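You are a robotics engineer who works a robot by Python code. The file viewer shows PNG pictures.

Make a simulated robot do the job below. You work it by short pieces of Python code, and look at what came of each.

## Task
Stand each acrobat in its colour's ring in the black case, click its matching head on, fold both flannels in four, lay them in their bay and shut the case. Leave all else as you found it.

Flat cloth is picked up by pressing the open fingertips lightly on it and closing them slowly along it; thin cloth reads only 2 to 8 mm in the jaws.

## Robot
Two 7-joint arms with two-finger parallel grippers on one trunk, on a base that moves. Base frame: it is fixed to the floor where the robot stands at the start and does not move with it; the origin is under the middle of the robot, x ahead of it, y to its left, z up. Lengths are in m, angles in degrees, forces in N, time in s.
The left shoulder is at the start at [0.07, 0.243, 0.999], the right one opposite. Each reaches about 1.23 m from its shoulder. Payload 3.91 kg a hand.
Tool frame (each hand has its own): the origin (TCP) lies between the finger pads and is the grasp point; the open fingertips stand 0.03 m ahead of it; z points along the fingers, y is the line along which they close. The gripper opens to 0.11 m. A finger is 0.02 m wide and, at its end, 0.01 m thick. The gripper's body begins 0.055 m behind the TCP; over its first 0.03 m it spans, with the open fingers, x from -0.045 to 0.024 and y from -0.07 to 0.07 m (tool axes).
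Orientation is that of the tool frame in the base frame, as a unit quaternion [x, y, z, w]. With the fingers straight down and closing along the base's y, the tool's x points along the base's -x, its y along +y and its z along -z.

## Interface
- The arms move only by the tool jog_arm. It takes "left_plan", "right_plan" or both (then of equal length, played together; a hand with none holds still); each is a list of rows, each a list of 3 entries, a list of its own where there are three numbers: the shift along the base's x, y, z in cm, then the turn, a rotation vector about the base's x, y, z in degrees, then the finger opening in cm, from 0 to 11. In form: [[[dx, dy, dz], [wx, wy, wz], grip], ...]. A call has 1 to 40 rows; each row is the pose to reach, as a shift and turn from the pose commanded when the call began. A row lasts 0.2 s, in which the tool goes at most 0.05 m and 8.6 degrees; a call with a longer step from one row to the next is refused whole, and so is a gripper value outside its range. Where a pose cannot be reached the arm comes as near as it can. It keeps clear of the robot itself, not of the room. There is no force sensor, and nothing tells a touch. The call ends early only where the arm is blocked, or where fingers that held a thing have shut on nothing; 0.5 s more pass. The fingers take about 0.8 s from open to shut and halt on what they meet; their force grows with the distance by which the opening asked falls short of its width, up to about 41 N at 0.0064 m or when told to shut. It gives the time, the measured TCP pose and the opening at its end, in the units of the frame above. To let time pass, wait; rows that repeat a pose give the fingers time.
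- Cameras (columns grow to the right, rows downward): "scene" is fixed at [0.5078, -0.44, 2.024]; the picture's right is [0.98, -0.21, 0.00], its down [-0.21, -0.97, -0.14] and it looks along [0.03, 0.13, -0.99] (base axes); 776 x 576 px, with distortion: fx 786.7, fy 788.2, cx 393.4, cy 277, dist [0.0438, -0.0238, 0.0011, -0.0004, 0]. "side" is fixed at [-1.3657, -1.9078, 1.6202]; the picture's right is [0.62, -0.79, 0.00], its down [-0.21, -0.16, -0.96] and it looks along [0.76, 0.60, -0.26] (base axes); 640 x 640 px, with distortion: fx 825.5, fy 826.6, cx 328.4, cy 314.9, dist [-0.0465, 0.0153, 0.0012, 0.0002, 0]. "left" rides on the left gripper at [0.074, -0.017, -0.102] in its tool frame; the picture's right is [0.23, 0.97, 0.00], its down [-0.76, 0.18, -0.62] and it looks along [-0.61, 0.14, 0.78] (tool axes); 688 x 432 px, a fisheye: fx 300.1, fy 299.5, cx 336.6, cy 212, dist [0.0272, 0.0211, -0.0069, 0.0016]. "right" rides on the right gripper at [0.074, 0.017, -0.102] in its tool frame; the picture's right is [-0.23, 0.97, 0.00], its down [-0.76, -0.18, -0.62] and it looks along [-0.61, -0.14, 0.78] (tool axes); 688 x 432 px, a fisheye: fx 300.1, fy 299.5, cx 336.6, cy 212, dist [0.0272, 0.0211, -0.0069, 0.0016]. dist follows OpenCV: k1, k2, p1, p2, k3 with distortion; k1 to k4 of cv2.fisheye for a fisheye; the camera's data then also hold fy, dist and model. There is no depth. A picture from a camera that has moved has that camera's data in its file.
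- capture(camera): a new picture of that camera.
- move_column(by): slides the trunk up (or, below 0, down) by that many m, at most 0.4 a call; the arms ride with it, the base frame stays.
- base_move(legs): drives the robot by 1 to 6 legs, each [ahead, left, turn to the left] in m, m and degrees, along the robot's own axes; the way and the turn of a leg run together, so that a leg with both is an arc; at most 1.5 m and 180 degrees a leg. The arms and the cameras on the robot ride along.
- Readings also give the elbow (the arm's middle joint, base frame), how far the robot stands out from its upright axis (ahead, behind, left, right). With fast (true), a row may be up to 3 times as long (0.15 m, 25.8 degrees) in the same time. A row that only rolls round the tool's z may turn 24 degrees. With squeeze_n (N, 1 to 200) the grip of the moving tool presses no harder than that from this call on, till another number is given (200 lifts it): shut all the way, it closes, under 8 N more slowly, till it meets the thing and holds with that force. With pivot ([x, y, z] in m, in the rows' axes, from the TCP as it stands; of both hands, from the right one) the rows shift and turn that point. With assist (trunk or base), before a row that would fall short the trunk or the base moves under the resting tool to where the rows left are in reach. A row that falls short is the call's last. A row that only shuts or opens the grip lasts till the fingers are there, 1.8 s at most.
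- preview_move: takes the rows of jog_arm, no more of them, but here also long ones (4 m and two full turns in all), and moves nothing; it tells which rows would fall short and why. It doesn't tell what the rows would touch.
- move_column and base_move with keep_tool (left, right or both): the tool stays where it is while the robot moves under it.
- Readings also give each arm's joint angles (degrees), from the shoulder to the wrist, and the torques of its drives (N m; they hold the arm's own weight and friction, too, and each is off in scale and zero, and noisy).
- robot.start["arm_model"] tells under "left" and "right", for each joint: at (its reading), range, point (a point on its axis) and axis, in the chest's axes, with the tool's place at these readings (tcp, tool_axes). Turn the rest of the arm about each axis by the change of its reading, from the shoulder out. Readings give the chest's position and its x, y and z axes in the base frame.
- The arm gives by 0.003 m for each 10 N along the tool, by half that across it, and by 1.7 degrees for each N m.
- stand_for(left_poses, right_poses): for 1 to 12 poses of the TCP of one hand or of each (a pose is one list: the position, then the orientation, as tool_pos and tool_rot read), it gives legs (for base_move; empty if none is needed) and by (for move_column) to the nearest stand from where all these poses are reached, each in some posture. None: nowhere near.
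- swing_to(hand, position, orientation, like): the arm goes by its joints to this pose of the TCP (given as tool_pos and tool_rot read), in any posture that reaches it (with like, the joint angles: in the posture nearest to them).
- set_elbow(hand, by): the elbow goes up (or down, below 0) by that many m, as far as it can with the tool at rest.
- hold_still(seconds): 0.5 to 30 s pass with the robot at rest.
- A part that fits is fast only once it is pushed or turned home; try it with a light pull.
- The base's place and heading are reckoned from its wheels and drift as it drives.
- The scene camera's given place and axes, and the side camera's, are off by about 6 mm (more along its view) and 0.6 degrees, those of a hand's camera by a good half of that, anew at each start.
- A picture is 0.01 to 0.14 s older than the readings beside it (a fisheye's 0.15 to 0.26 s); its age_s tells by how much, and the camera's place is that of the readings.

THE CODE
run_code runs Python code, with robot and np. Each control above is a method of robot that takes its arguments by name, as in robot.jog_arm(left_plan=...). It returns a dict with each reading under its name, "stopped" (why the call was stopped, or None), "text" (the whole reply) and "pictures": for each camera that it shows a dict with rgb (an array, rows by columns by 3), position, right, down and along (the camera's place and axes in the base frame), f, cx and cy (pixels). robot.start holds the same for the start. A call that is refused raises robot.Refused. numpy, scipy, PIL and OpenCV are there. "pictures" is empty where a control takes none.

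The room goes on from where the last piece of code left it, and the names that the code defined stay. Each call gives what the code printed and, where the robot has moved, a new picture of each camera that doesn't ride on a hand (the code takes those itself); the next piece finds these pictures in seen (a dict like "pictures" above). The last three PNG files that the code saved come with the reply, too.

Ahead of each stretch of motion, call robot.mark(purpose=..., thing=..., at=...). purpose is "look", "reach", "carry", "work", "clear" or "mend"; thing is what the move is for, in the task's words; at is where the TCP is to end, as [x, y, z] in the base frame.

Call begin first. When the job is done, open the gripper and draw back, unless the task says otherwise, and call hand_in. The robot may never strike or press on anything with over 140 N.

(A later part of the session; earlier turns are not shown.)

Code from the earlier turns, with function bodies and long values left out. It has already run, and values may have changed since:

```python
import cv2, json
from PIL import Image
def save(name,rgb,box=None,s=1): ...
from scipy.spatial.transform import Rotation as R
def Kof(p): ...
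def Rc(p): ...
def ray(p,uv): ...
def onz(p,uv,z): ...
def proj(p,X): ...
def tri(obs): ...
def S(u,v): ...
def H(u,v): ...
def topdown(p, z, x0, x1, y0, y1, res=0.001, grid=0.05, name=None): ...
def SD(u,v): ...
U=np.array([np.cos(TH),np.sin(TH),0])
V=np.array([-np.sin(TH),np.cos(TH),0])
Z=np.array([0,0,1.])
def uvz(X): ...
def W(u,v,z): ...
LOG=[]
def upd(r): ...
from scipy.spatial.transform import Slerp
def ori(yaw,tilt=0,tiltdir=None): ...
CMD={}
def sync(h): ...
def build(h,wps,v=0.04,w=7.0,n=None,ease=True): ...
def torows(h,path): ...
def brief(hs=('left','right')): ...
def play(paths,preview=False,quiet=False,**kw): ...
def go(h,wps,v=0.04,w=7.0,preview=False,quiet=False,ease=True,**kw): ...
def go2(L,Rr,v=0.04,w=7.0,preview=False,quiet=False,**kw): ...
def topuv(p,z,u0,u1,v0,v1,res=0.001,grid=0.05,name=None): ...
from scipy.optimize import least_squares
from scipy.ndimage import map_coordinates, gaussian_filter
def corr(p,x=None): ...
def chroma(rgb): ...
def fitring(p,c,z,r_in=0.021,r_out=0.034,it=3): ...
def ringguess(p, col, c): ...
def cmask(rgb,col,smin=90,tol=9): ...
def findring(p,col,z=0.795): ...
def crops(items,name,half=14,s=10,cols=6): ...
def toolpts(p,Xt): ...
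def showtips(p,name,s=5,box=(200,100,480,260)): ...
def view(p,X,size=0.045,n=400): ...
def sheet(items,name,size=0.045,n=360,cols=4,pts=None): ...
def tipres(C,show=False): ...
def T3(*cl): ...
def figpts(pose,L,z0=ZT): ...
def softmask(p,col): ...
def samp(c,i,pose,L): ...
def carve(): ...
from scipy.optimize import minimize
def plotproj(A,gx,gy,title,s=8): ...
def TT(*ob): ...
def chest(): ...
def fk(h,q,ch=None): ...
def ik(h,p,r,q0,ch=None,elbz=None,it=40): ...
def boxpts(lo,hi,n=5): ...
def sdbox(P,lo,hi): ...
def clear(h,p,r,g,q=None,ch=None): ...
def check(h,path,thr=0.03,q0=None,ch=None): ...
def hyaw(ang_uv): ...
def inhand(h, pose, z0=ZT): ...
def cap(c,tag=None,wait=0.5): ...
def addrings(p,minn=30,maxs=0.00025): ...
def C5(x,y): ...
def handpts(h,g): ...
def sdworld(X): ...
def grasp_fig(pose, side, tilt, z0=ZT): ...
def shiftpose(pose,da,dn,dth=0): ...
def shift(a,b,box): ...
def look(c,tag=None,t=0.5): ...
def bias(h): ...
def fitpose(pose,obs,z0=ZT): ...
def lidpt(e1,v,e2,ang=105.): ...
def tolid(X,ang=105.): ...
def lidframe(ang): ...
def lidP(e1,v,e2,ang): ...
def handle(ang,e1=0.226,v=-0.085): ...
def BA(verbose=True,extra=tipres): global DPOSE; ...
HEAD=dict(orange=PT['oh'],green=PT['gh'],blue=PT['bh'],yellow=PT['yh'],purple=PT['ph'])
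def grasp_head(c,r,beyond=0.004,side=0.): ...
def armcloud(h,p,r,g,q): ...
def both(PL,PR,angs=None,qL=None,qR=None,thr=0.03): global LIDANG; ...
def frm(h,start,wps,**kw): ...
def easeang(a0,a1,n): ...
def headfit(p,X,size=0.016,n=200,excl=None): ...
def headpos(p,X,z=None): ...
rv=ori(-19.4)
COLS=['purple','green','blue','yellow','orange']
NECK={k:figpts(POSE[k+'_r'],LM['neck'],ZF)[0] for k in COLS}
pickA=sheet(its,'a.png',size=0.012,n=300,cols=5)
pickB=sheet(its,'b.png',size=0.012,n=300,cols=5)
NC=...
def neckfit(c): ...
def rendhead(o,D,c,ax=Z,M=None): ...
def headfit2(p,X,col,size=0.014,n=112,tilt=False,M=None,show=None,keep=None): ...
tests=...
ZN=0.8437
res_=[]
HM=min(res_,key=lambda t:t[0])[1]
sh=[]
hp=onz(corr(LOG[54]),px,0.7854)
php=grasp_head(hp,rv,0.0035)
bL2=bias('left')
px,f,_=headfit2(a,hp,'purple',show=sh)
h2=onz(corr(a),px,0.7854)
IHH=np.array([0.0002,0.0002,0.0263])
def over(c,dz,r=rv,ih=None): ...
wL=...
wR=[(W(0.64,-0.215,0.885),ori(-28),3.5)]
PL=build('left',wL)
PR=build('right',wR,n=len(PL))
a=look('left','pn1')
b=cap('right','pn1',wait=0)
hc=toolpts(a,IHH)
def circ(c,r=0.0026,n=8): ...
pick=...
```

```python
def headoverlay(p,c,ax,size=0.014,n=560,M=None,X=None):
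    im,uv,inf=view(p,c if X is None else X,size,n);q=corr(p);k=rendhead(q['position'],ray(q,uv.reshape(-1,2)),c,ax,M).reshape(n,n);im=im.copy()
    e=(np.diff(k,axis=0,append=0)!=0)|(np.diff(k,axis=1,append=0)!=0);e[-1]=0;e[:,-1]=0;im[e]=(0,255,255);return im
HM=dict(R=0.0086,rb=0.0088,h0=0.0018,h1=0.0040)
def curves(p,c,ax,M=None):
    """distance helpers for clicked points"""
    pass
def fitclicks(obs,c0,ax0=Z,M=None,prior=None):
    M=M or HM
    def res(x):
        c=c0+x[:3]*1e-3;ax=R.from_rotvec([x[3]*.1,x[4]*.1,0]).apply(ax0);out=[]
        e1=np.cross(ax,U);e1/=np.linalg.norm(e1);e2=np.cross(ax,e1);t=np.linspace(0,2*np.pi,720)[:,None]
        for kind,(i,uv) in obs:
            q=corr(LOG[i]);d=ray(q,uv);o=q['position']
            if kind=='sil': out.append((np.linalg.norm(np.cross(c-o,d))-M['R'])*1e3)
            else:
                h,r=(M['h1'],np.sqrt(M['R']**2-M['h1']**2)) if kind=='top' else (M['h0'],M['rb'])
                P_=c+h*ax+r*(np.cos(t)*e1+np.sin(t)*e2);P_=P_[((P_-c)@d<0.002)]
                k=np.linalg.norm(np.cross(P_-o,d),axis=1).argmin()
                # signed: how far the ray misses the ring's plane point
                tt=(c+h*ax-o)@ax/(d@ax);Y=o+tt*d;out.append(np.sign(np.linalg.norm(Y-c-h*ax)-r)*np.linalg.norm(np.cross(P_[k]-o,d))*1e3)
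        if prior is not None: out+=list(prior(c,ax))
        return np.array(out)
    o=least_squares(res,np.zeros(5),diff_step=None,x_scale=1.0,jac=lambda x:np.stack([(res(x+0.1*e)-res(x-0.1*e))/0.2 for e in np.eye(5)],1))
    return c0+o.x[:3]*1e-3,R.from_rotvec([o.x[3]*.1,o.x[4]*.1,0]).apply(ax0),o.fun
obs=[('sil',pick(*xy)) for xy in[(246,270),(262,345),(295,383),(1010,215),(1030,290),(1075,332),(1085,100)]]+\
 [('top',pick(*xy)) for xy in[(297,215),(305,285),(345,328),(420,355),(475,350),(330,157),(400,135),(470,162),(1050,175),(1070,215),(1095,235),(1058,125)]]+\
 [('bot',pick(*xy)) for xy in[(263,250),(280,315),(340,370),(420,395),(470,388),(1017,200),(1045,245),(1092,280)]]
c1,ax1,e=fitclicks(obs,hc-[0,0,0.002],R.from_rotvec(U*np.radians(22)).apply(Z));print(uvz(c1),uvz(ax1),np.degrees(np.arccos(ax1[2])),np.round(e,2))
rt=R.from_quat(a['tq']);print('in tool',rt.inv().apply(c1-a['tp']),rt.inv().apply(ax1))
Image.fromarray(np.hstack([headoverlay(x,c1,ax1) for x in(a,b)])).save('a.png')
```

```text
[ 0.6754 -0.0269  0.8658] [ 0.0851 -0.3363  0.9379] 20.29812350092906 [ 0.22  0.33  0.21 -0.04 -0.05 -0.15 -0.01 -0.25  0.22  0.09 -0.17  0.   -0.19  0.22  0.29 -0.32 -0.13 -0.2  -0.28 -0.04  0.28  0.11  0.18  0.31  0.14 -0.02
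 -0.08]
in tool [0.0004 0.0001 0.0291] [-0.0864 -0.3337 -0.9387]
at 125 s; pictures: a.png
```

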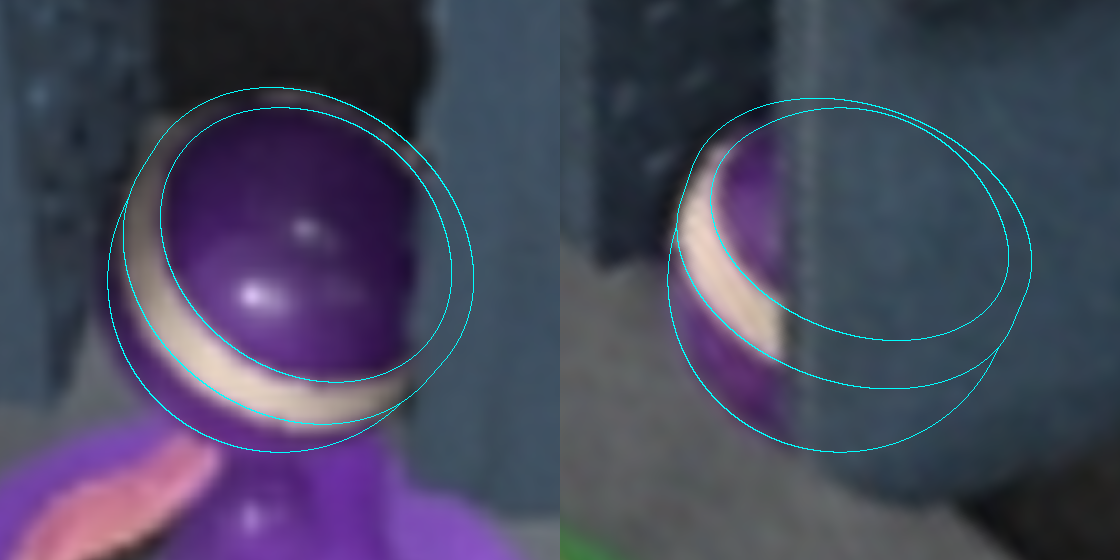

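```python
def align(ax):
    k=np.cross(ax,Z);return R.from_rotvec(k/np.linalg.norm(k)*np.arccos(ax@Z))
ihc=rt.inv().apply(c1-a['tp'])
r2=align(ax1)*CMD['left'][1]
bL2=bias('left')
robot.mark(purpose='mend',thing='purple head',at=list(over('purple',0.011,r2,ihc)))
rs_=Slerp([0,1],R.concatenate([CMD['left'][1],r2]))
path=[(over('purple',dz,rs_(t),ihc)-bL2,rs_(t),0) for t,dz in[(0.33,0.019),(0.67,0.016),(0.95,0.013),(1,0.0115)]]
play({'left':path},squeeze_n=6)
a=look('left','pn2');b=cap('right','pn2',wait=0);b['settled']=True
hc=toolpts(a,ihc);print(uvz(hc),uvz(NECK['purple']))
pick=sheet([(x,NECK['purple']+[0,0,0.005],'purple',[NECK['purple'],hc]+circ(NECK['purple'])) for x in(a,b)],'a.png',size=0.025,n=750,cols=2)
Image.fromarray(np.hstack([headoverlay(x,hc,Z) for x in(a,b)])).save('b.png')
```

```text
left pos [0.6286, -0.2388, 0.8821] uvz [ 0.6722 -0.0164  0.8821] err mm [ 0.9 -0.6 -0.4] deg [-0.1 -0.2 -0.2] grip 0.0162
   q [66.1, 12.9, -89.1, 99.3, 69.0, -69.0, 66.1] elbow uvz [0.4196 0.4944 1.088 ] tau [41.85, -6.62, 19.63, 8.2, 0.0, 0.28, 0.18]
[ 0.6739 -0.0253  0.8551] [ 0.6745 -0.0263  0.8437]
at 126 s; pictures: scene, side, a.png, b.png
```

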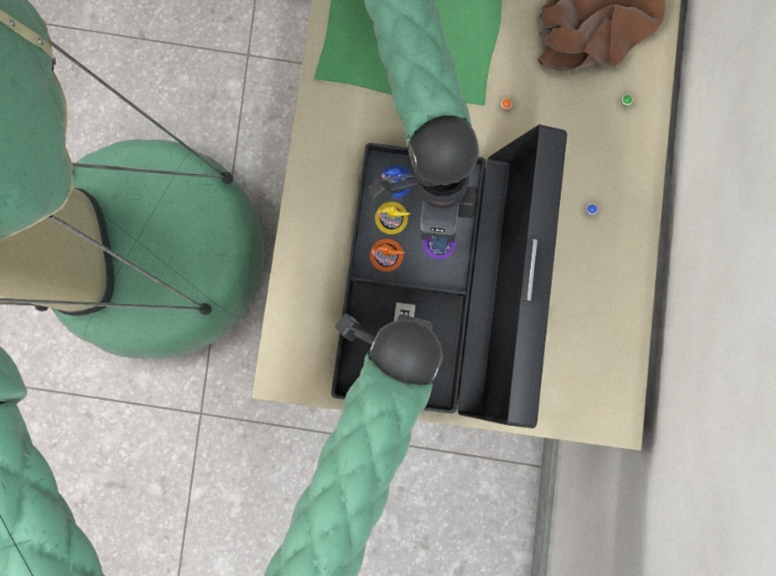

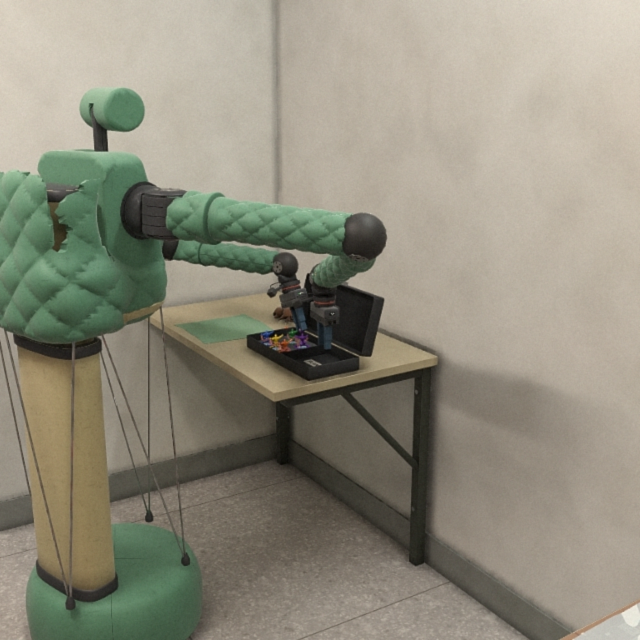

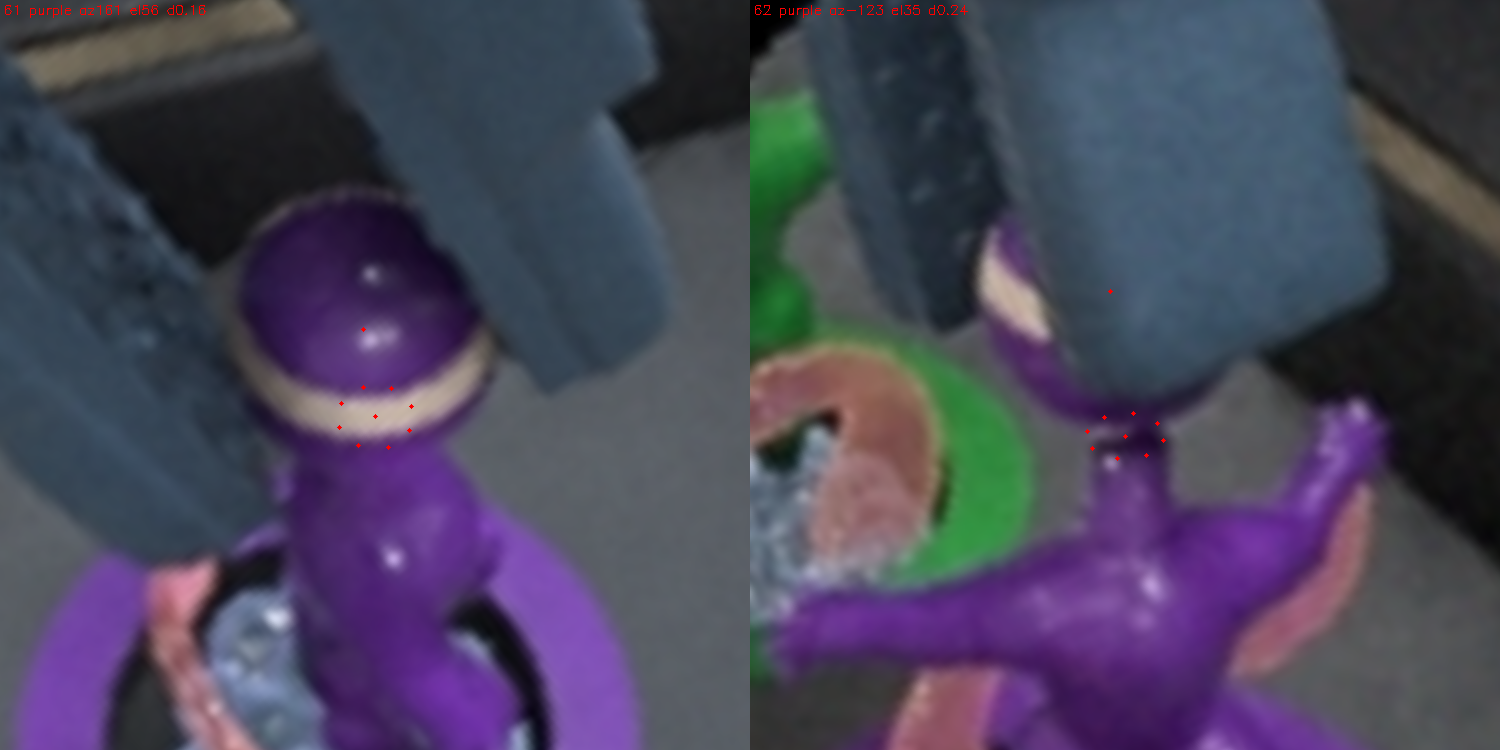

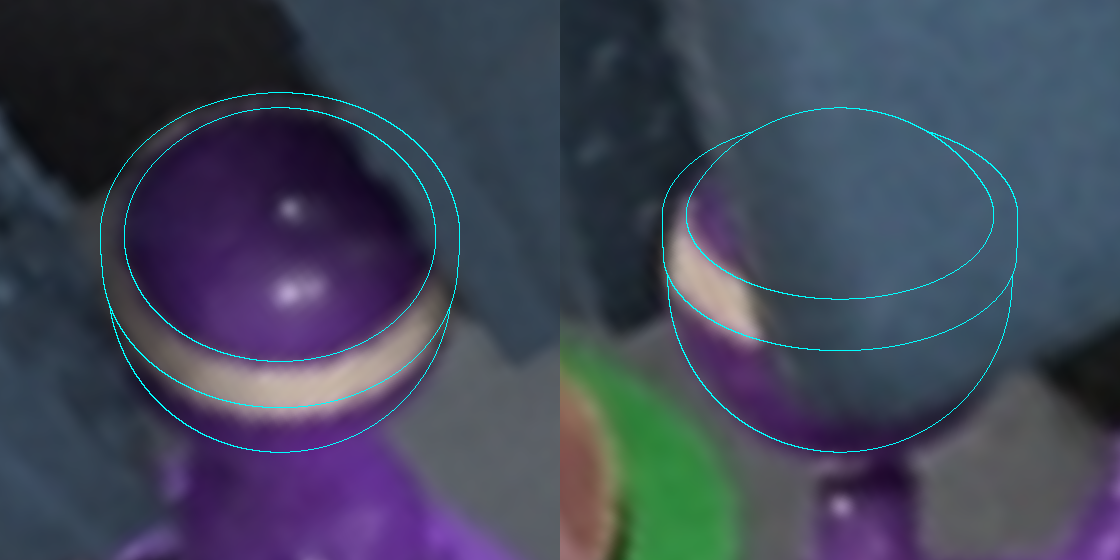

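```python
p0=CMD['left'][0].copy();d=W(0.0009,-0.0011,0)
robot.mark(purpose='work',thing='purple head',at=list(p0+d-[0,0,0.011]))
play({'left':[(p0+d+[0,0,-dz],r2,0) for dz in(0.001,0.003,0.005,0.007,0.0085)]})
a=look('left','pn3');b=cap('right','pn3',wait=0);b['settled']=True
hc=toolpts(a,ihc);print(uvz(hc),uvz(NECK['purple']))
pick=sheet([(x,NECK['purple']+[0,0,0.005],'purple',[NECK['purple'],hc]+circ(NECK['purple'])) for x in(a,b)],'a.png',size=0.025,n=750,cols=2)
Image.fromarray(np.hstack([headoverlay(x,hc,Z) for x in(a,b)])).save('b.png')
```

```text
left pos [0.6293, -0.2402, 0.8739] uvz [ 0.6734 -0.0175  0.8739] err mm [ 1.1 -0.7 -0.1] deg [-0.1 -0.2 -0.2] grip 0.0162
   q [65.7, 12.7, -89.4, 98.7, 68.6, -68.6, 65.8] elbow uvz [0.4184 0.4919 1.083 ] tau [41.45, -6.86, 19.2, 7.85, -0.04, 0.38, 0.12]
[ 0.6752 -0.0269  0.8465] [ 0.6745 -0.0263  0.8437]
at 128 s; pictures: scene, side, a.png, b.png
```

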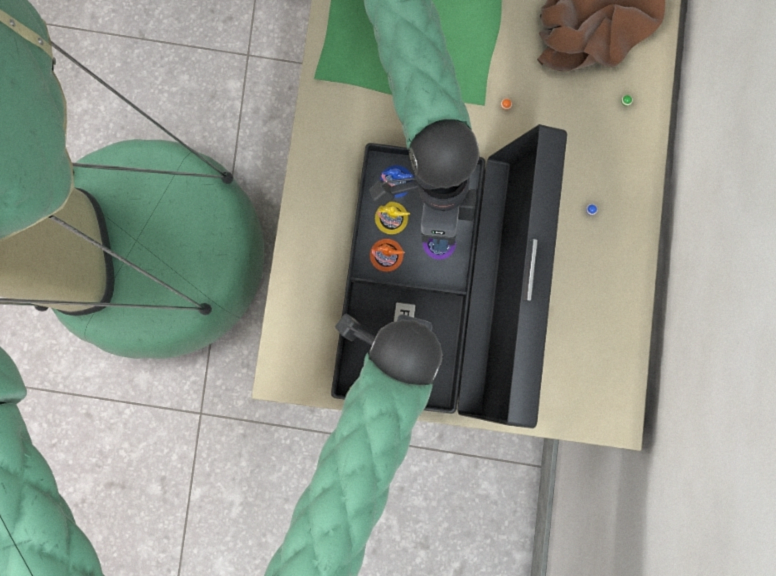

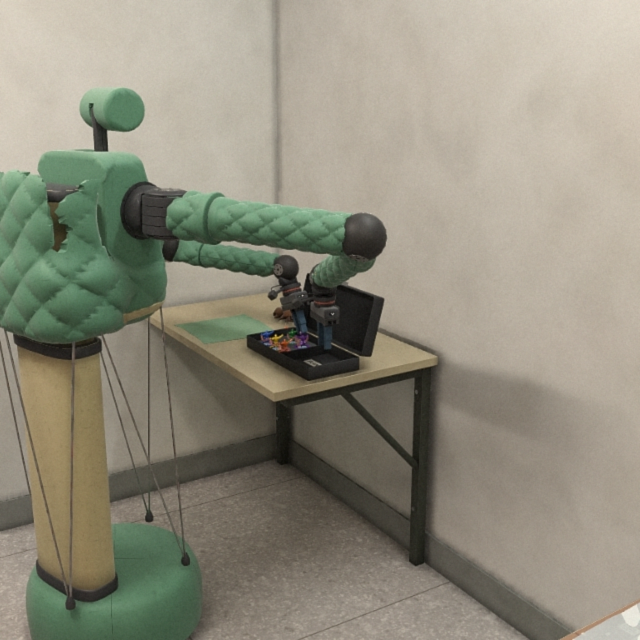

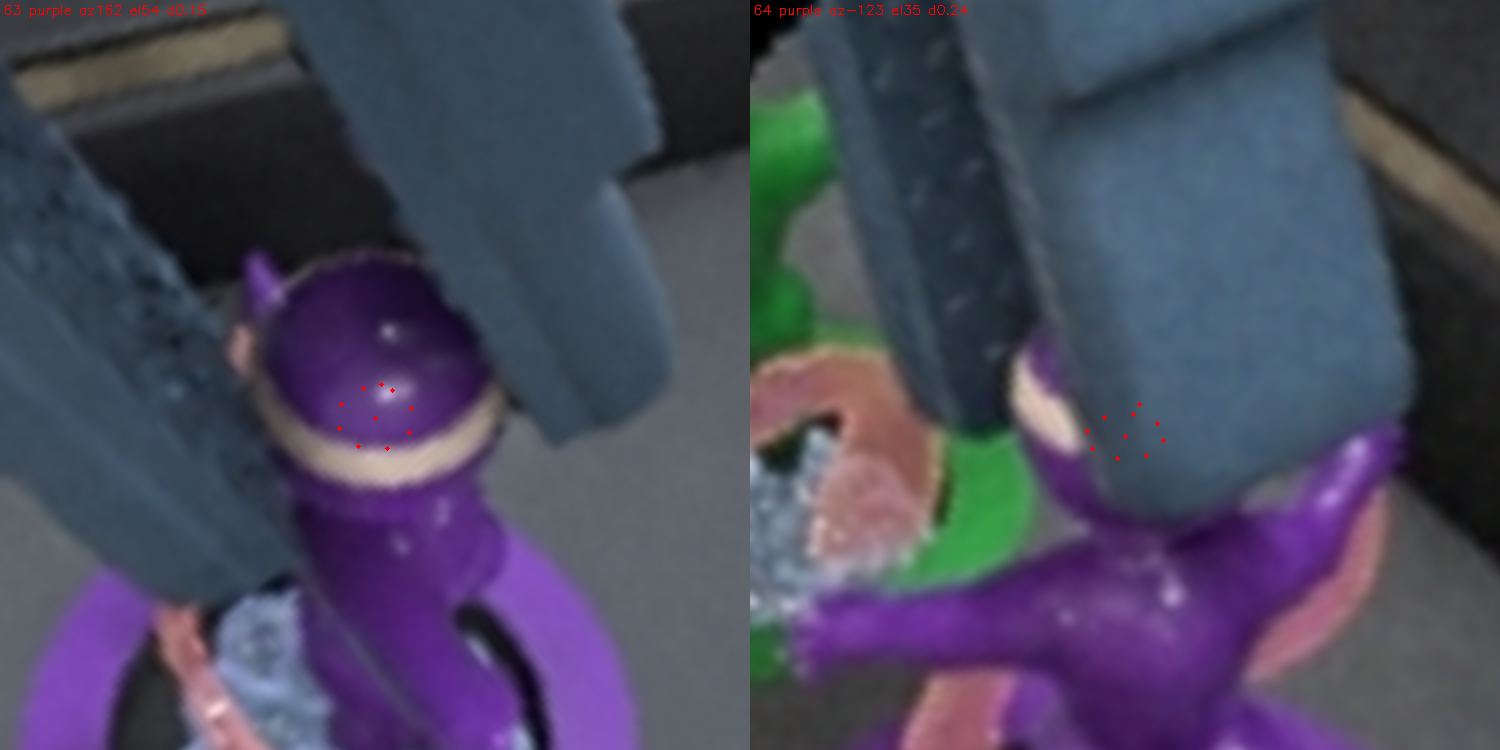

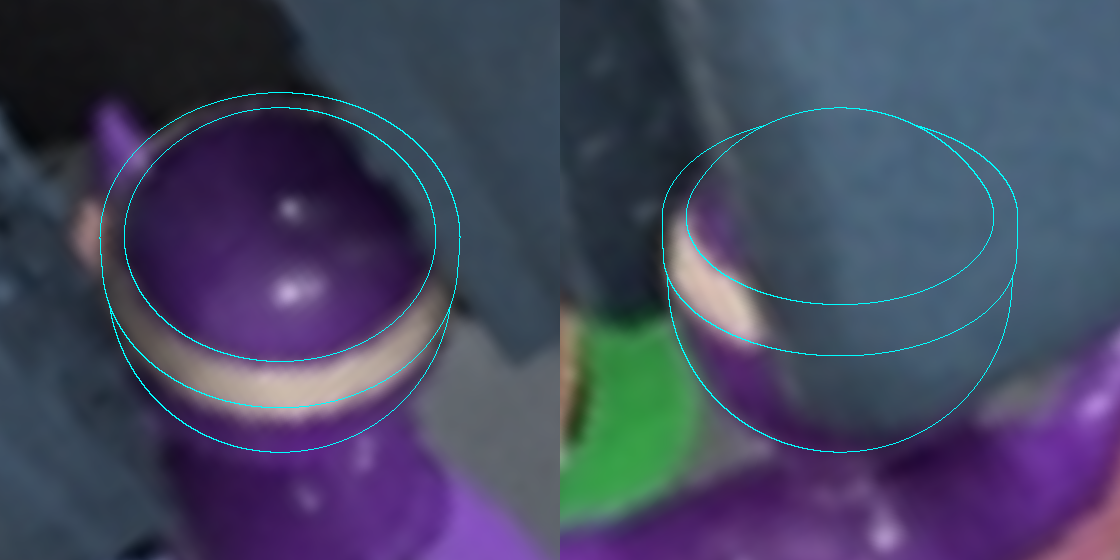

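```python
p0=CMD['left'][0].copy();d=W(-0.0005,0.0004,0)
play({'left':[(p0+d+[0,0,-dz],r2,0) for dz in(0.0015,0.003,0.0042,0.005)]})
a=look('left','pn4');b=cap('right','pn4',wait=0);b['settled']=True;brief(['left'])
hc=toolpts(a,ihc);print(uvz(hc),uvz(NECK['purple']))
pick=sheet([(x,NECK['purple']+[0,0,0.005],'purple',[NECK['purple'],hc]+circ(NECK['purple'])) for x in(a,b)],'a.png',size=0.025,n=750,cols=2)
Image.fromarray(np.hstack([headoverlay(x,hc,Z) for x in(a,b)])).save('b.png')
```

```text
left pos [0.6288, -0.2393, 0.8708] uvz [ 0.6726 -0.0169  0.8708] err mm [ 0.9 -0.3  1.8] deg [-0.2 -0.1 -0.1] grip 0.0162
   q [65.4, 12.8, -89.4, 98.6, 68.4, -68.4, 65.7] elbow uvz [0.4171 0.4925 1.081 ] tau [38.2, -4.51, 16.51, 6.97, -0.21, -0.04, 0.04]
left pos [0.629, -0.2392, 0.8708] uvz [ 0.6727 -0.0167  0.8708] err mm [ 1.1 -0.2  1.8] deg [-0.2 -0.1 -0.1] grip 0.0162
   q [65.4, 12.8, -89.4, 98.6, 68.5, -68.3, 65.6] elbow uvz [0.4171 0.4925 1.081 ] tau [39.5, -5.28, 15.85, 6.85, -0.13, -0.21, 0.14]
[ 0.6749 -0.0262  0.8434] [ 0.6745 -0.0263  0.8437]
at 129 s; pictures: scene, side, a.png, b.png
```

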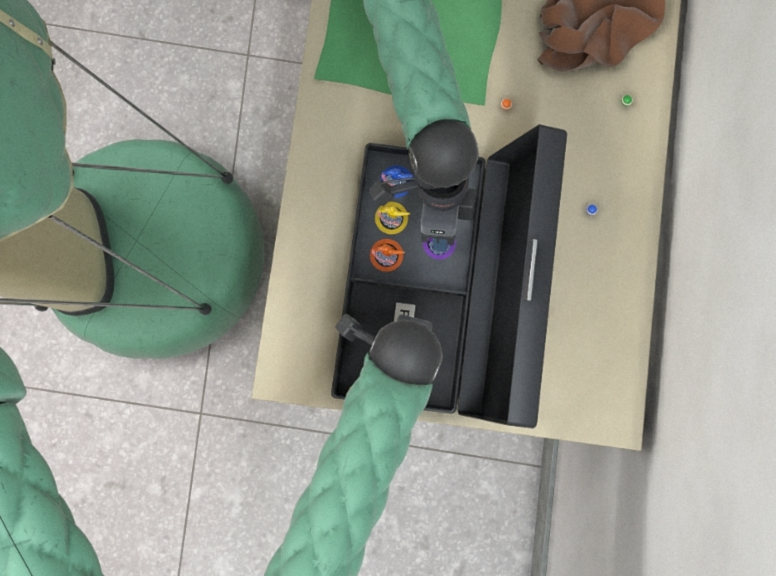

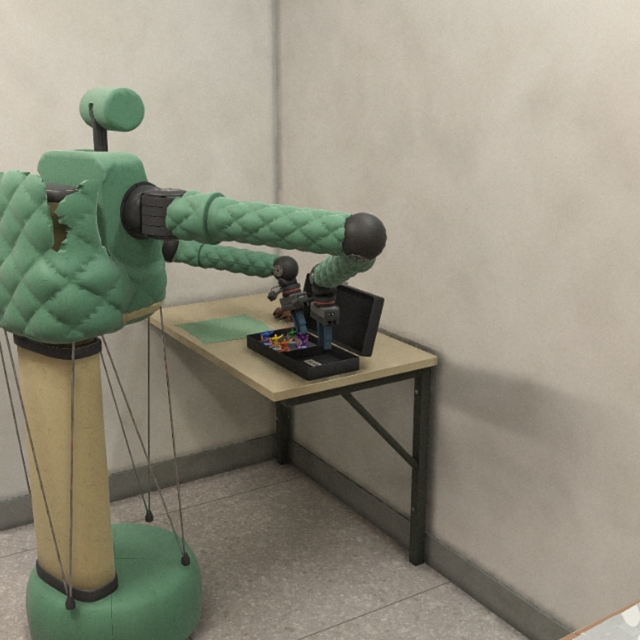

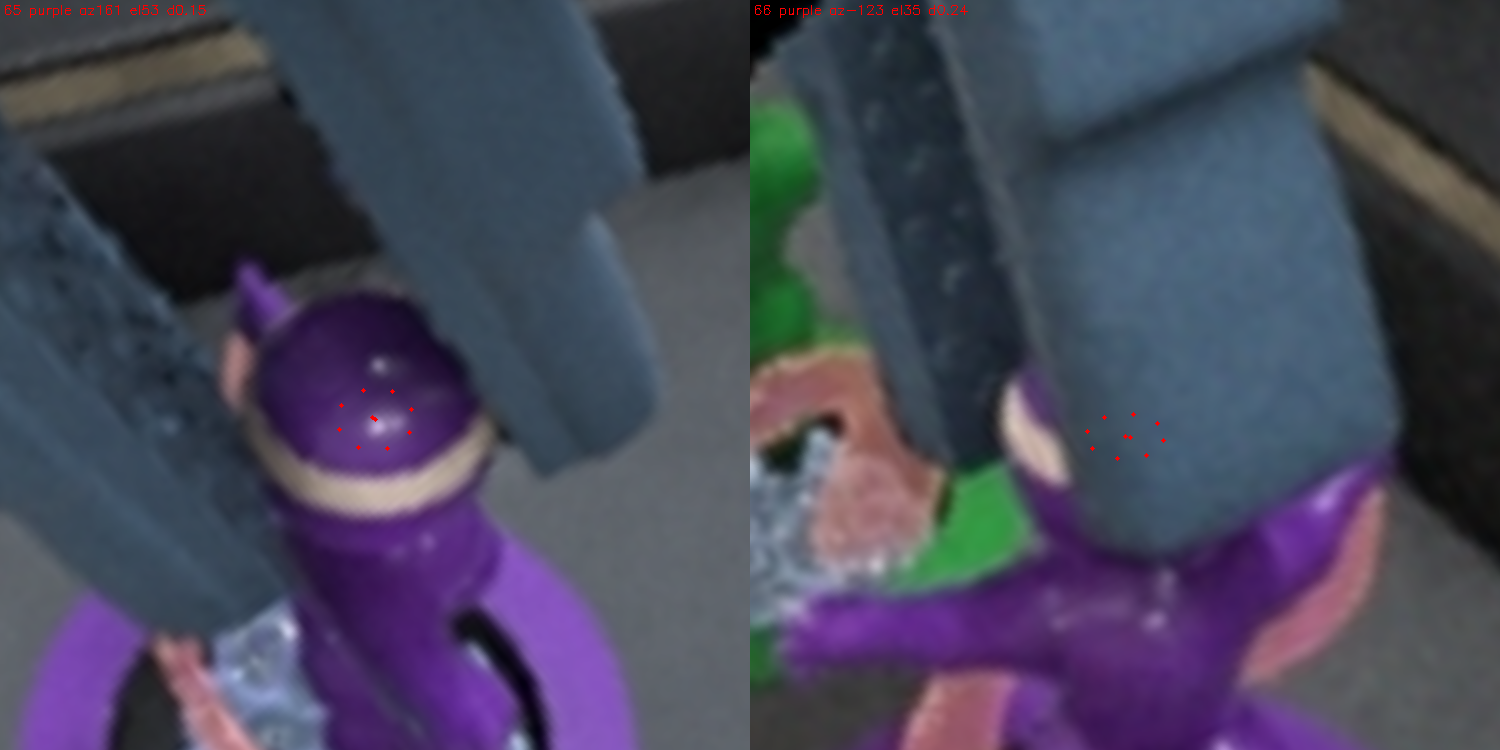

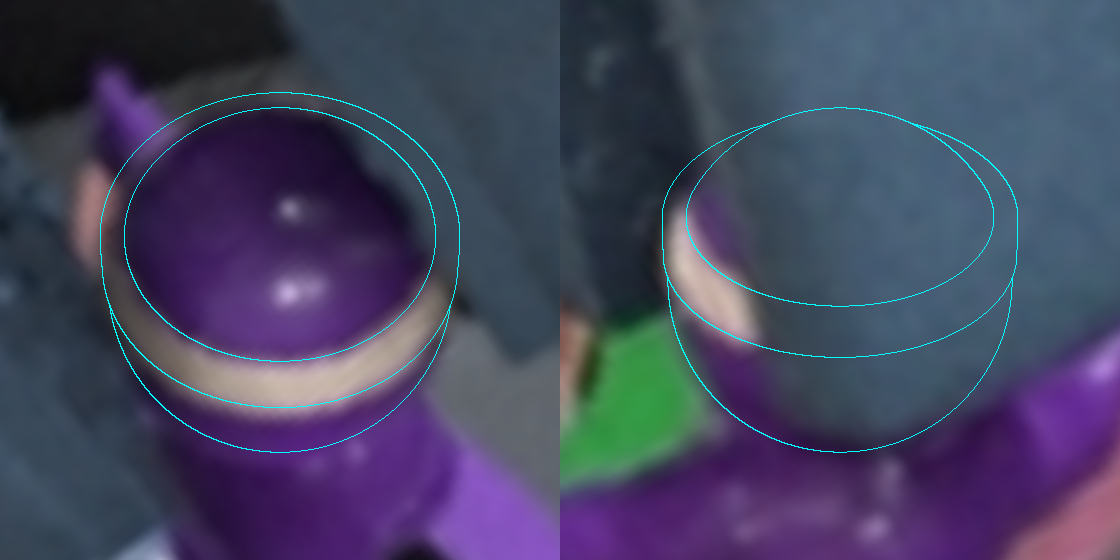

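```python
p0=CMD['left'][0].copy()
play({'left':[(p0+[0,0,-dz],r2,0) for dz in(0.0012,0.0025)]},squeeze_n=10)
a=look('left','pn5');b=cap('right','pn5',wait=0);b['settled']=True;brief(['left'])
hc=toolpts(a,ihc);print(uvz(hc),uvz(NECK['purple']))
pick=sheet([(x,NECK['purple']+[0,0,0.005],'purple',[NECK['purple'],hc]+circ(NECK['purple'])) for x in(a,b)],'a.png',size=0.025,n=750,cols=2)
Image.fromarray(np.hstack([headoverlay(x,hc,Z) for x in(a,b)])).save('b.png')
```

```text
left pos [0.6293, -0.2391, 0.8706] uvz [ 0.673  -0.0165  0.8706] err mm [ 1.4 -0.1  4.1] deg [-0.3 -0.1 -0.1] grip 0.016
   q [65.3, 12.9, -89.3, 98.5, 68.5, -68.2, 65.4] elbow uvz [0.4168 0.4934 1.08  ] tau [36.02, -4.01, 13.66, 4.83, -0.33, -0.41, 0.09]
left pos [0.6296, -0.2391, 0.8705] uvz [ 0.6733 -0.0164  0.8705] err mm [ 1.7 -0.1  4. ] deg [-0.4 -0.1 -0.1] grip 0.016
   q [65.3, 12.9, -89.3, 98.5, 68.6, -68.1, 65.3] elbow uvz [0.4168 0.4934 1.08  ] tau [36.25, -3.65, 13.7, 5.22, -0.34, -0.53, 0.19]
[ 0.6753 -0.0261  0.8432] [ 0.6745 -0.0263  0.8437]
at 130 s; pictures: scene, side, a.png, b.png
```

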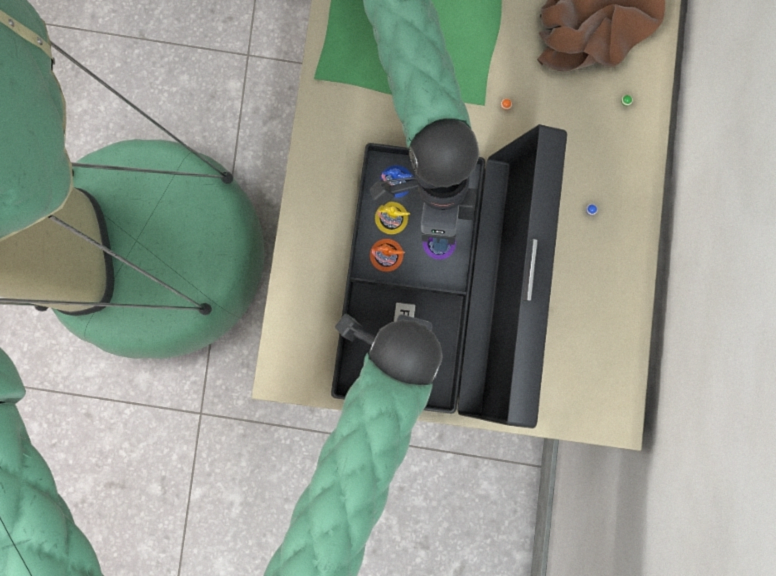

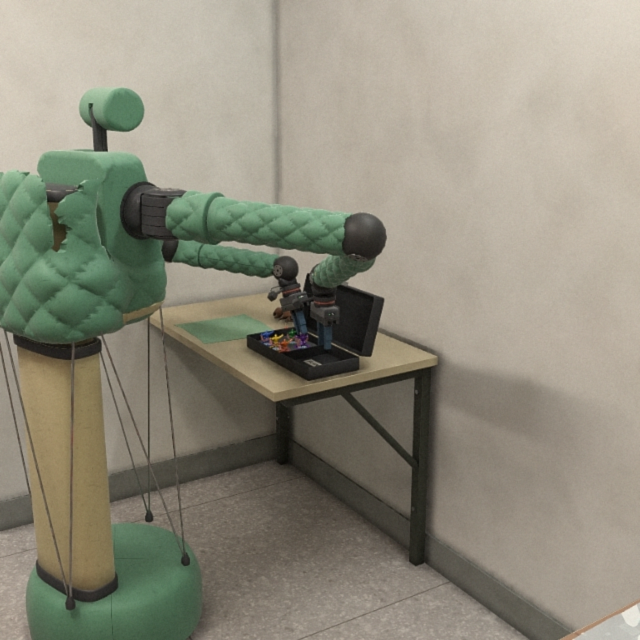

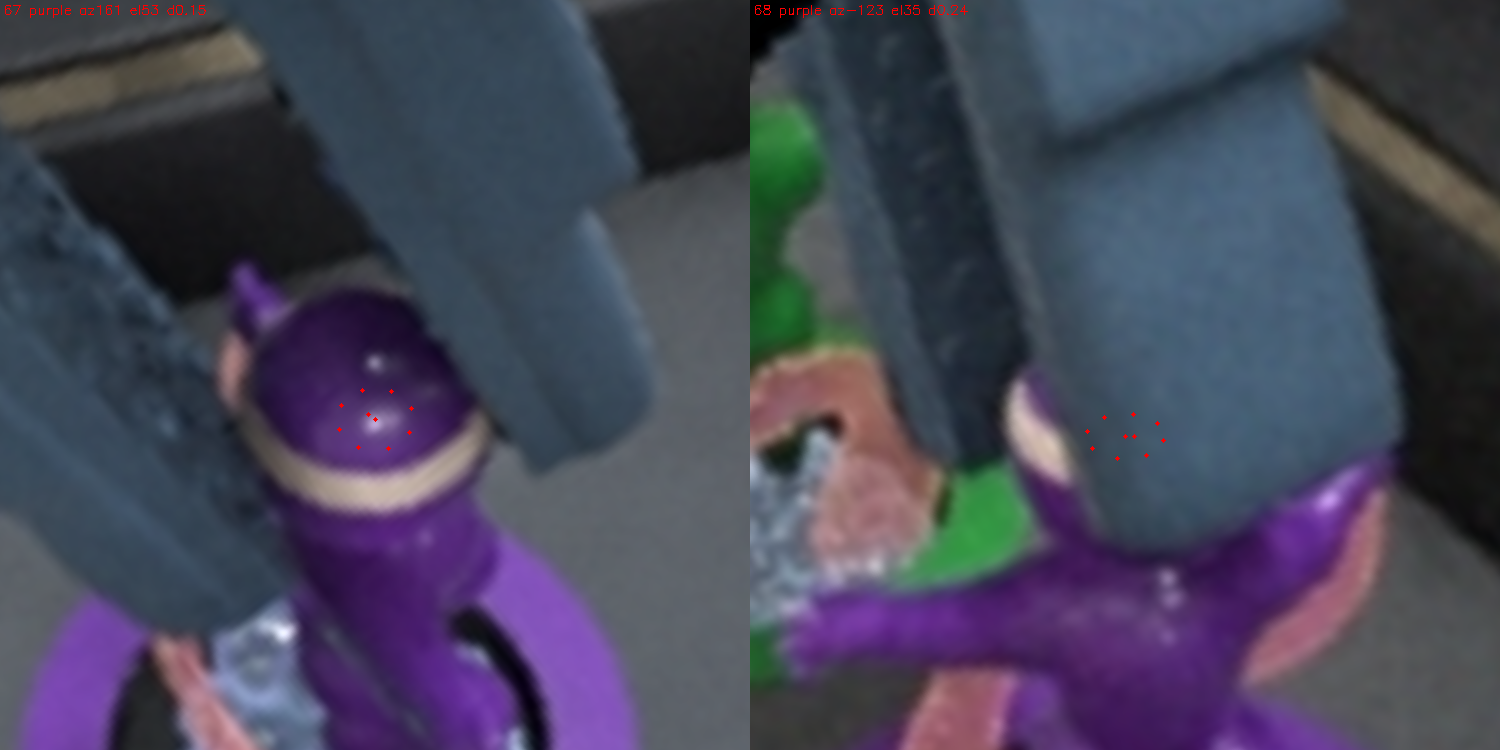

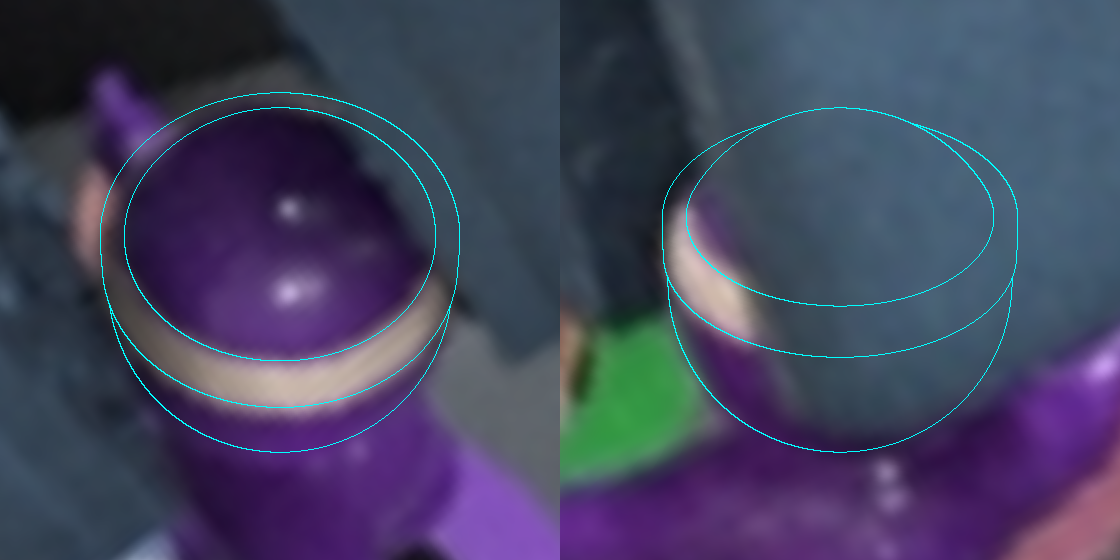

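```python
p0=CMD['left'][0].copy()
play({'left':[(p0+[0,0,dz],r2,0) for dz in(0.004,0.0065,0.0085)]},squeeze_n=6)
a2=look('left','pn6');b2=cap('right','pn6',wait=0);b2['settled']=True;brief(['left'])
pick=sheet([(x,NECK['purple']+[0,0,-0.018],'purple') for x in(b,b2)],'a.png',size=0.04,n=750,cols=2)
```

```text
left pos [0.6287, -0.2388, 0.8748] uvz [ 0.6723 -0.0164  0.8748] err mm [ 0.8  0.2 -0.2] deg [-0.  -0.1 -0.2] grip 0.016
   q [65.5, 12.9, -89.2, 98.9, 68.6, -68.7, 65.8] elbow uvz [0.4177 0.4938 1.0829] tau [40.7, -6.86, 19.42, 7.92, -0.07, 0.45, 0.15]
left pos [0.6288, -0.2389, 0.8746] uvz [ 0.6725 -0.0165  0.8746] err mm [ 0.9  0.1 -0.4] deg [-0.  -0.  -0.1] grip 0.016
   q [65.5, 12.9, -89.2, 98.9, 68.7, -68.7, 65.7] elbow uvz [0.4177 0.4938 1.082 ] tau [40.96, -7.55, 19.38, 7.8, -0.22, 0.46, 0.14]
at 132 s; pictures: scene, side, a.png
```

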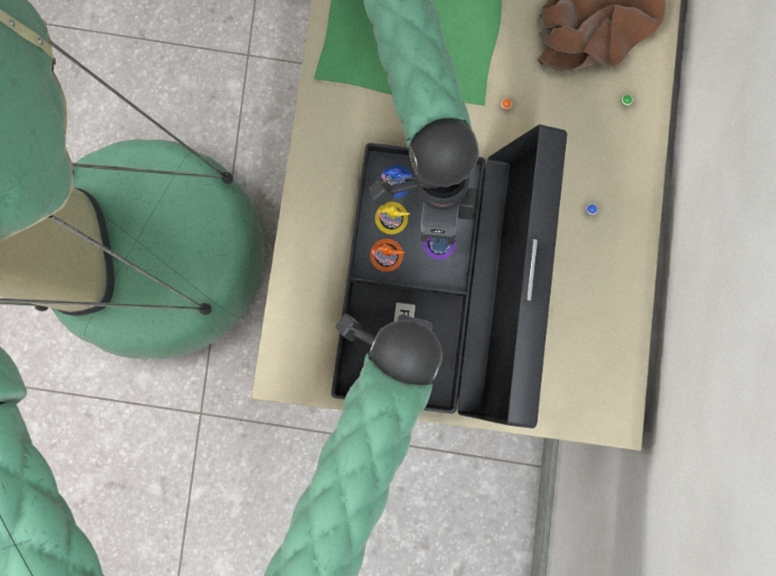

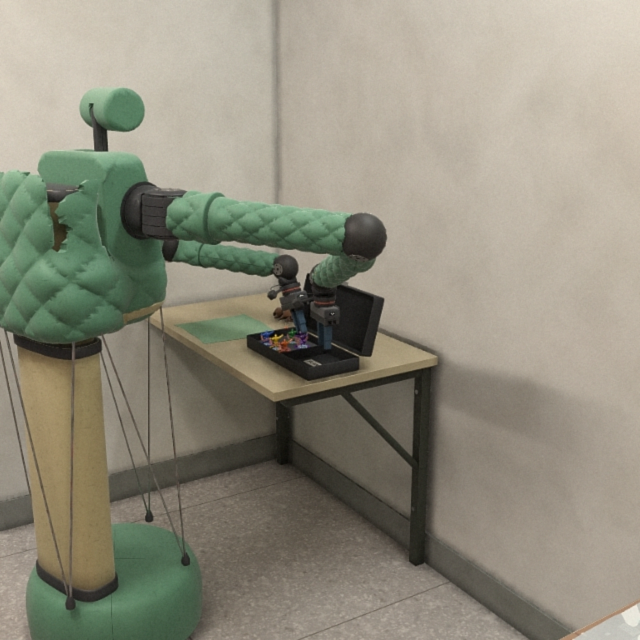

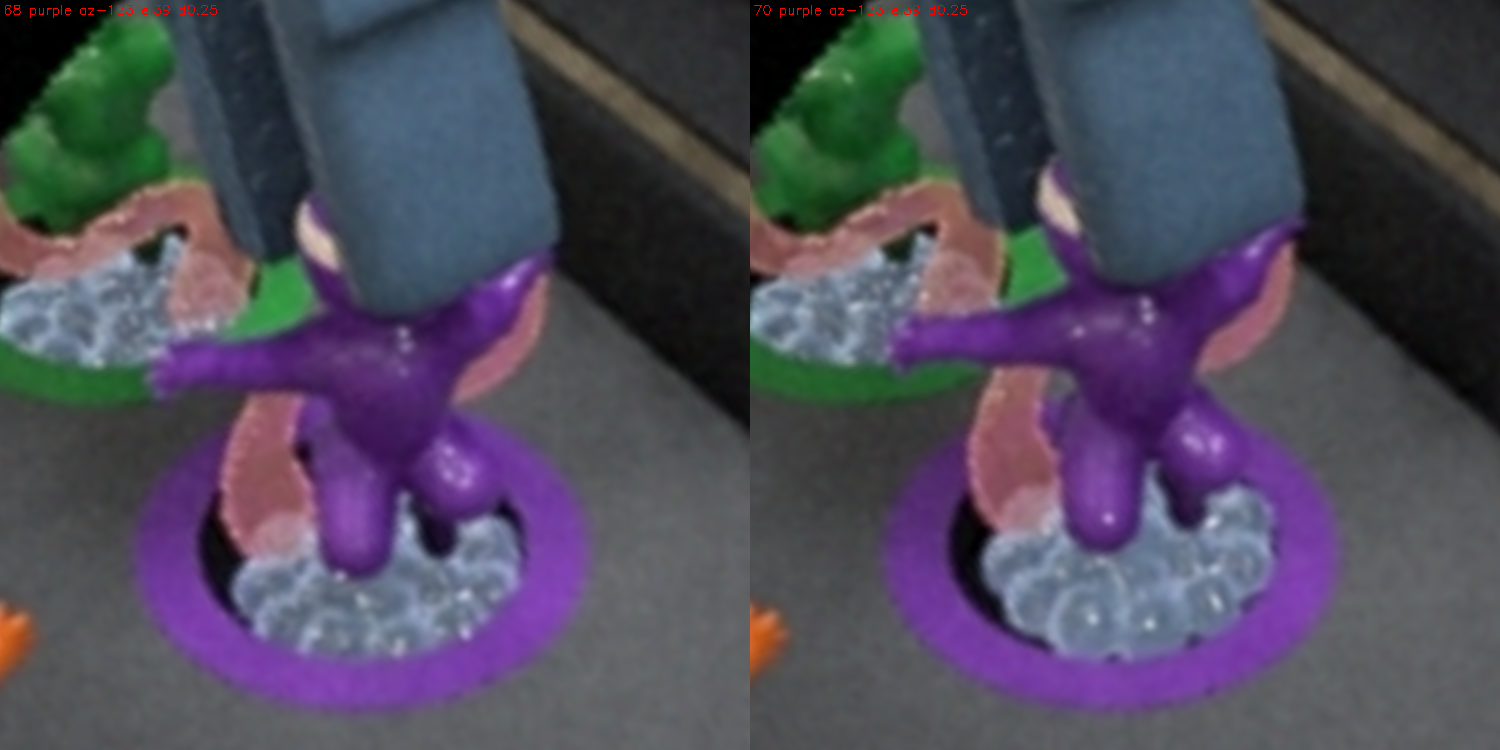

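```python
p0=CMD['left'][0].copy()
play({'left':[(p0+[0,0,-dz],r2,0) for dz in(0.0025,0.004)]},quiet=True)
z2=r2.apply([0,0,1]);p0=CMD['left'][0].copy()
robot.mark(purpose='clear',thing='purple head',at=list(p0-0.035*z2))
go('left',[(None,None,2.8)],quiet=True)
a=cap('left','pn7',wait=0);b=cap('right','pn7',wait=0)
HZ0=0.7854
pgh=grasp_head(HEAD['green'],rv,0.005)
wL=[(p0-0.035*z2,r2,3.0,0.02),(W(0.67,0.13,0.925),ori(-19.4,6,-V),3.2),(W(0.78,0.235,0.915),rv,3.2),(pgh+W(-0.02,0,0.07),rv,3.2),(pgh+[0,0,0.035],rv,3.2,0.025)]
PL=build('left',wL+[(pgh,rv,3.0)]);both(PL,[tuple(CMD['right'])],thr=0.035);play({'left':PL},preview=True)
robot.mark(purpose='reach',thing='green head',at=list(pgh))
go('left',wL)
c=look('left','gh1');b2=cap('right','gh1',wait=0);b2['settled']=True
sh=[];px,f,_=headfit2(c,HEAD['green'],'green',show=sh);hg=onz(corr(c),px,HZ0);print(uvz(hg),uvz(HEAD['green']))
save('l.png',c['rgb'],s=1.5)
pick=sheet([(b2,NECK['purple']+[0,0,-0.018],'purple'),(b2,NECK['green'],'green',[NECK['green']]+circ(NECK['green'])),(c,hg,'gh',hg)],'a.png',size=0.035,n=500,cols=3)
```

```text
17 rows ik err 0.0000 [ 72.   0. -91.  39.  79. -75.  21.] [  87.   76. -116.  126. -109.   67.  -98.] elbows [0.4854 0.3884 1.1334] [ 0.4732 -0.6409  1.2785] {'l:fing/table': (0.002, 16), 'l:body/lid': (0.024, 7), 'l:wrist/wall': (0.032, 16), 'arms': (0.103, 0)}
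every row is in reach
left pos [0.9795, -0.0773, 0.8449] uvz [0.9496 0.2524 0.8449] err mm [ 1.6  0.5 -0.5] deg [-0.  -0.1 -0.3] grip 0.031
   q [73.6, 3.3, -89.1, 45.8, 78.0, -77.9, 23.8] elbow uvz [0.4778 0.4195 1.152 ] tau [54.15, -5.75, 14.18, 3.86, -0.19, 0.06, 0.13]
[0.9495 0.2526 0.7854] [0.9482 0.2515 0.7854]
at 138 s; pictures: scene, side, l.png, a.png
```

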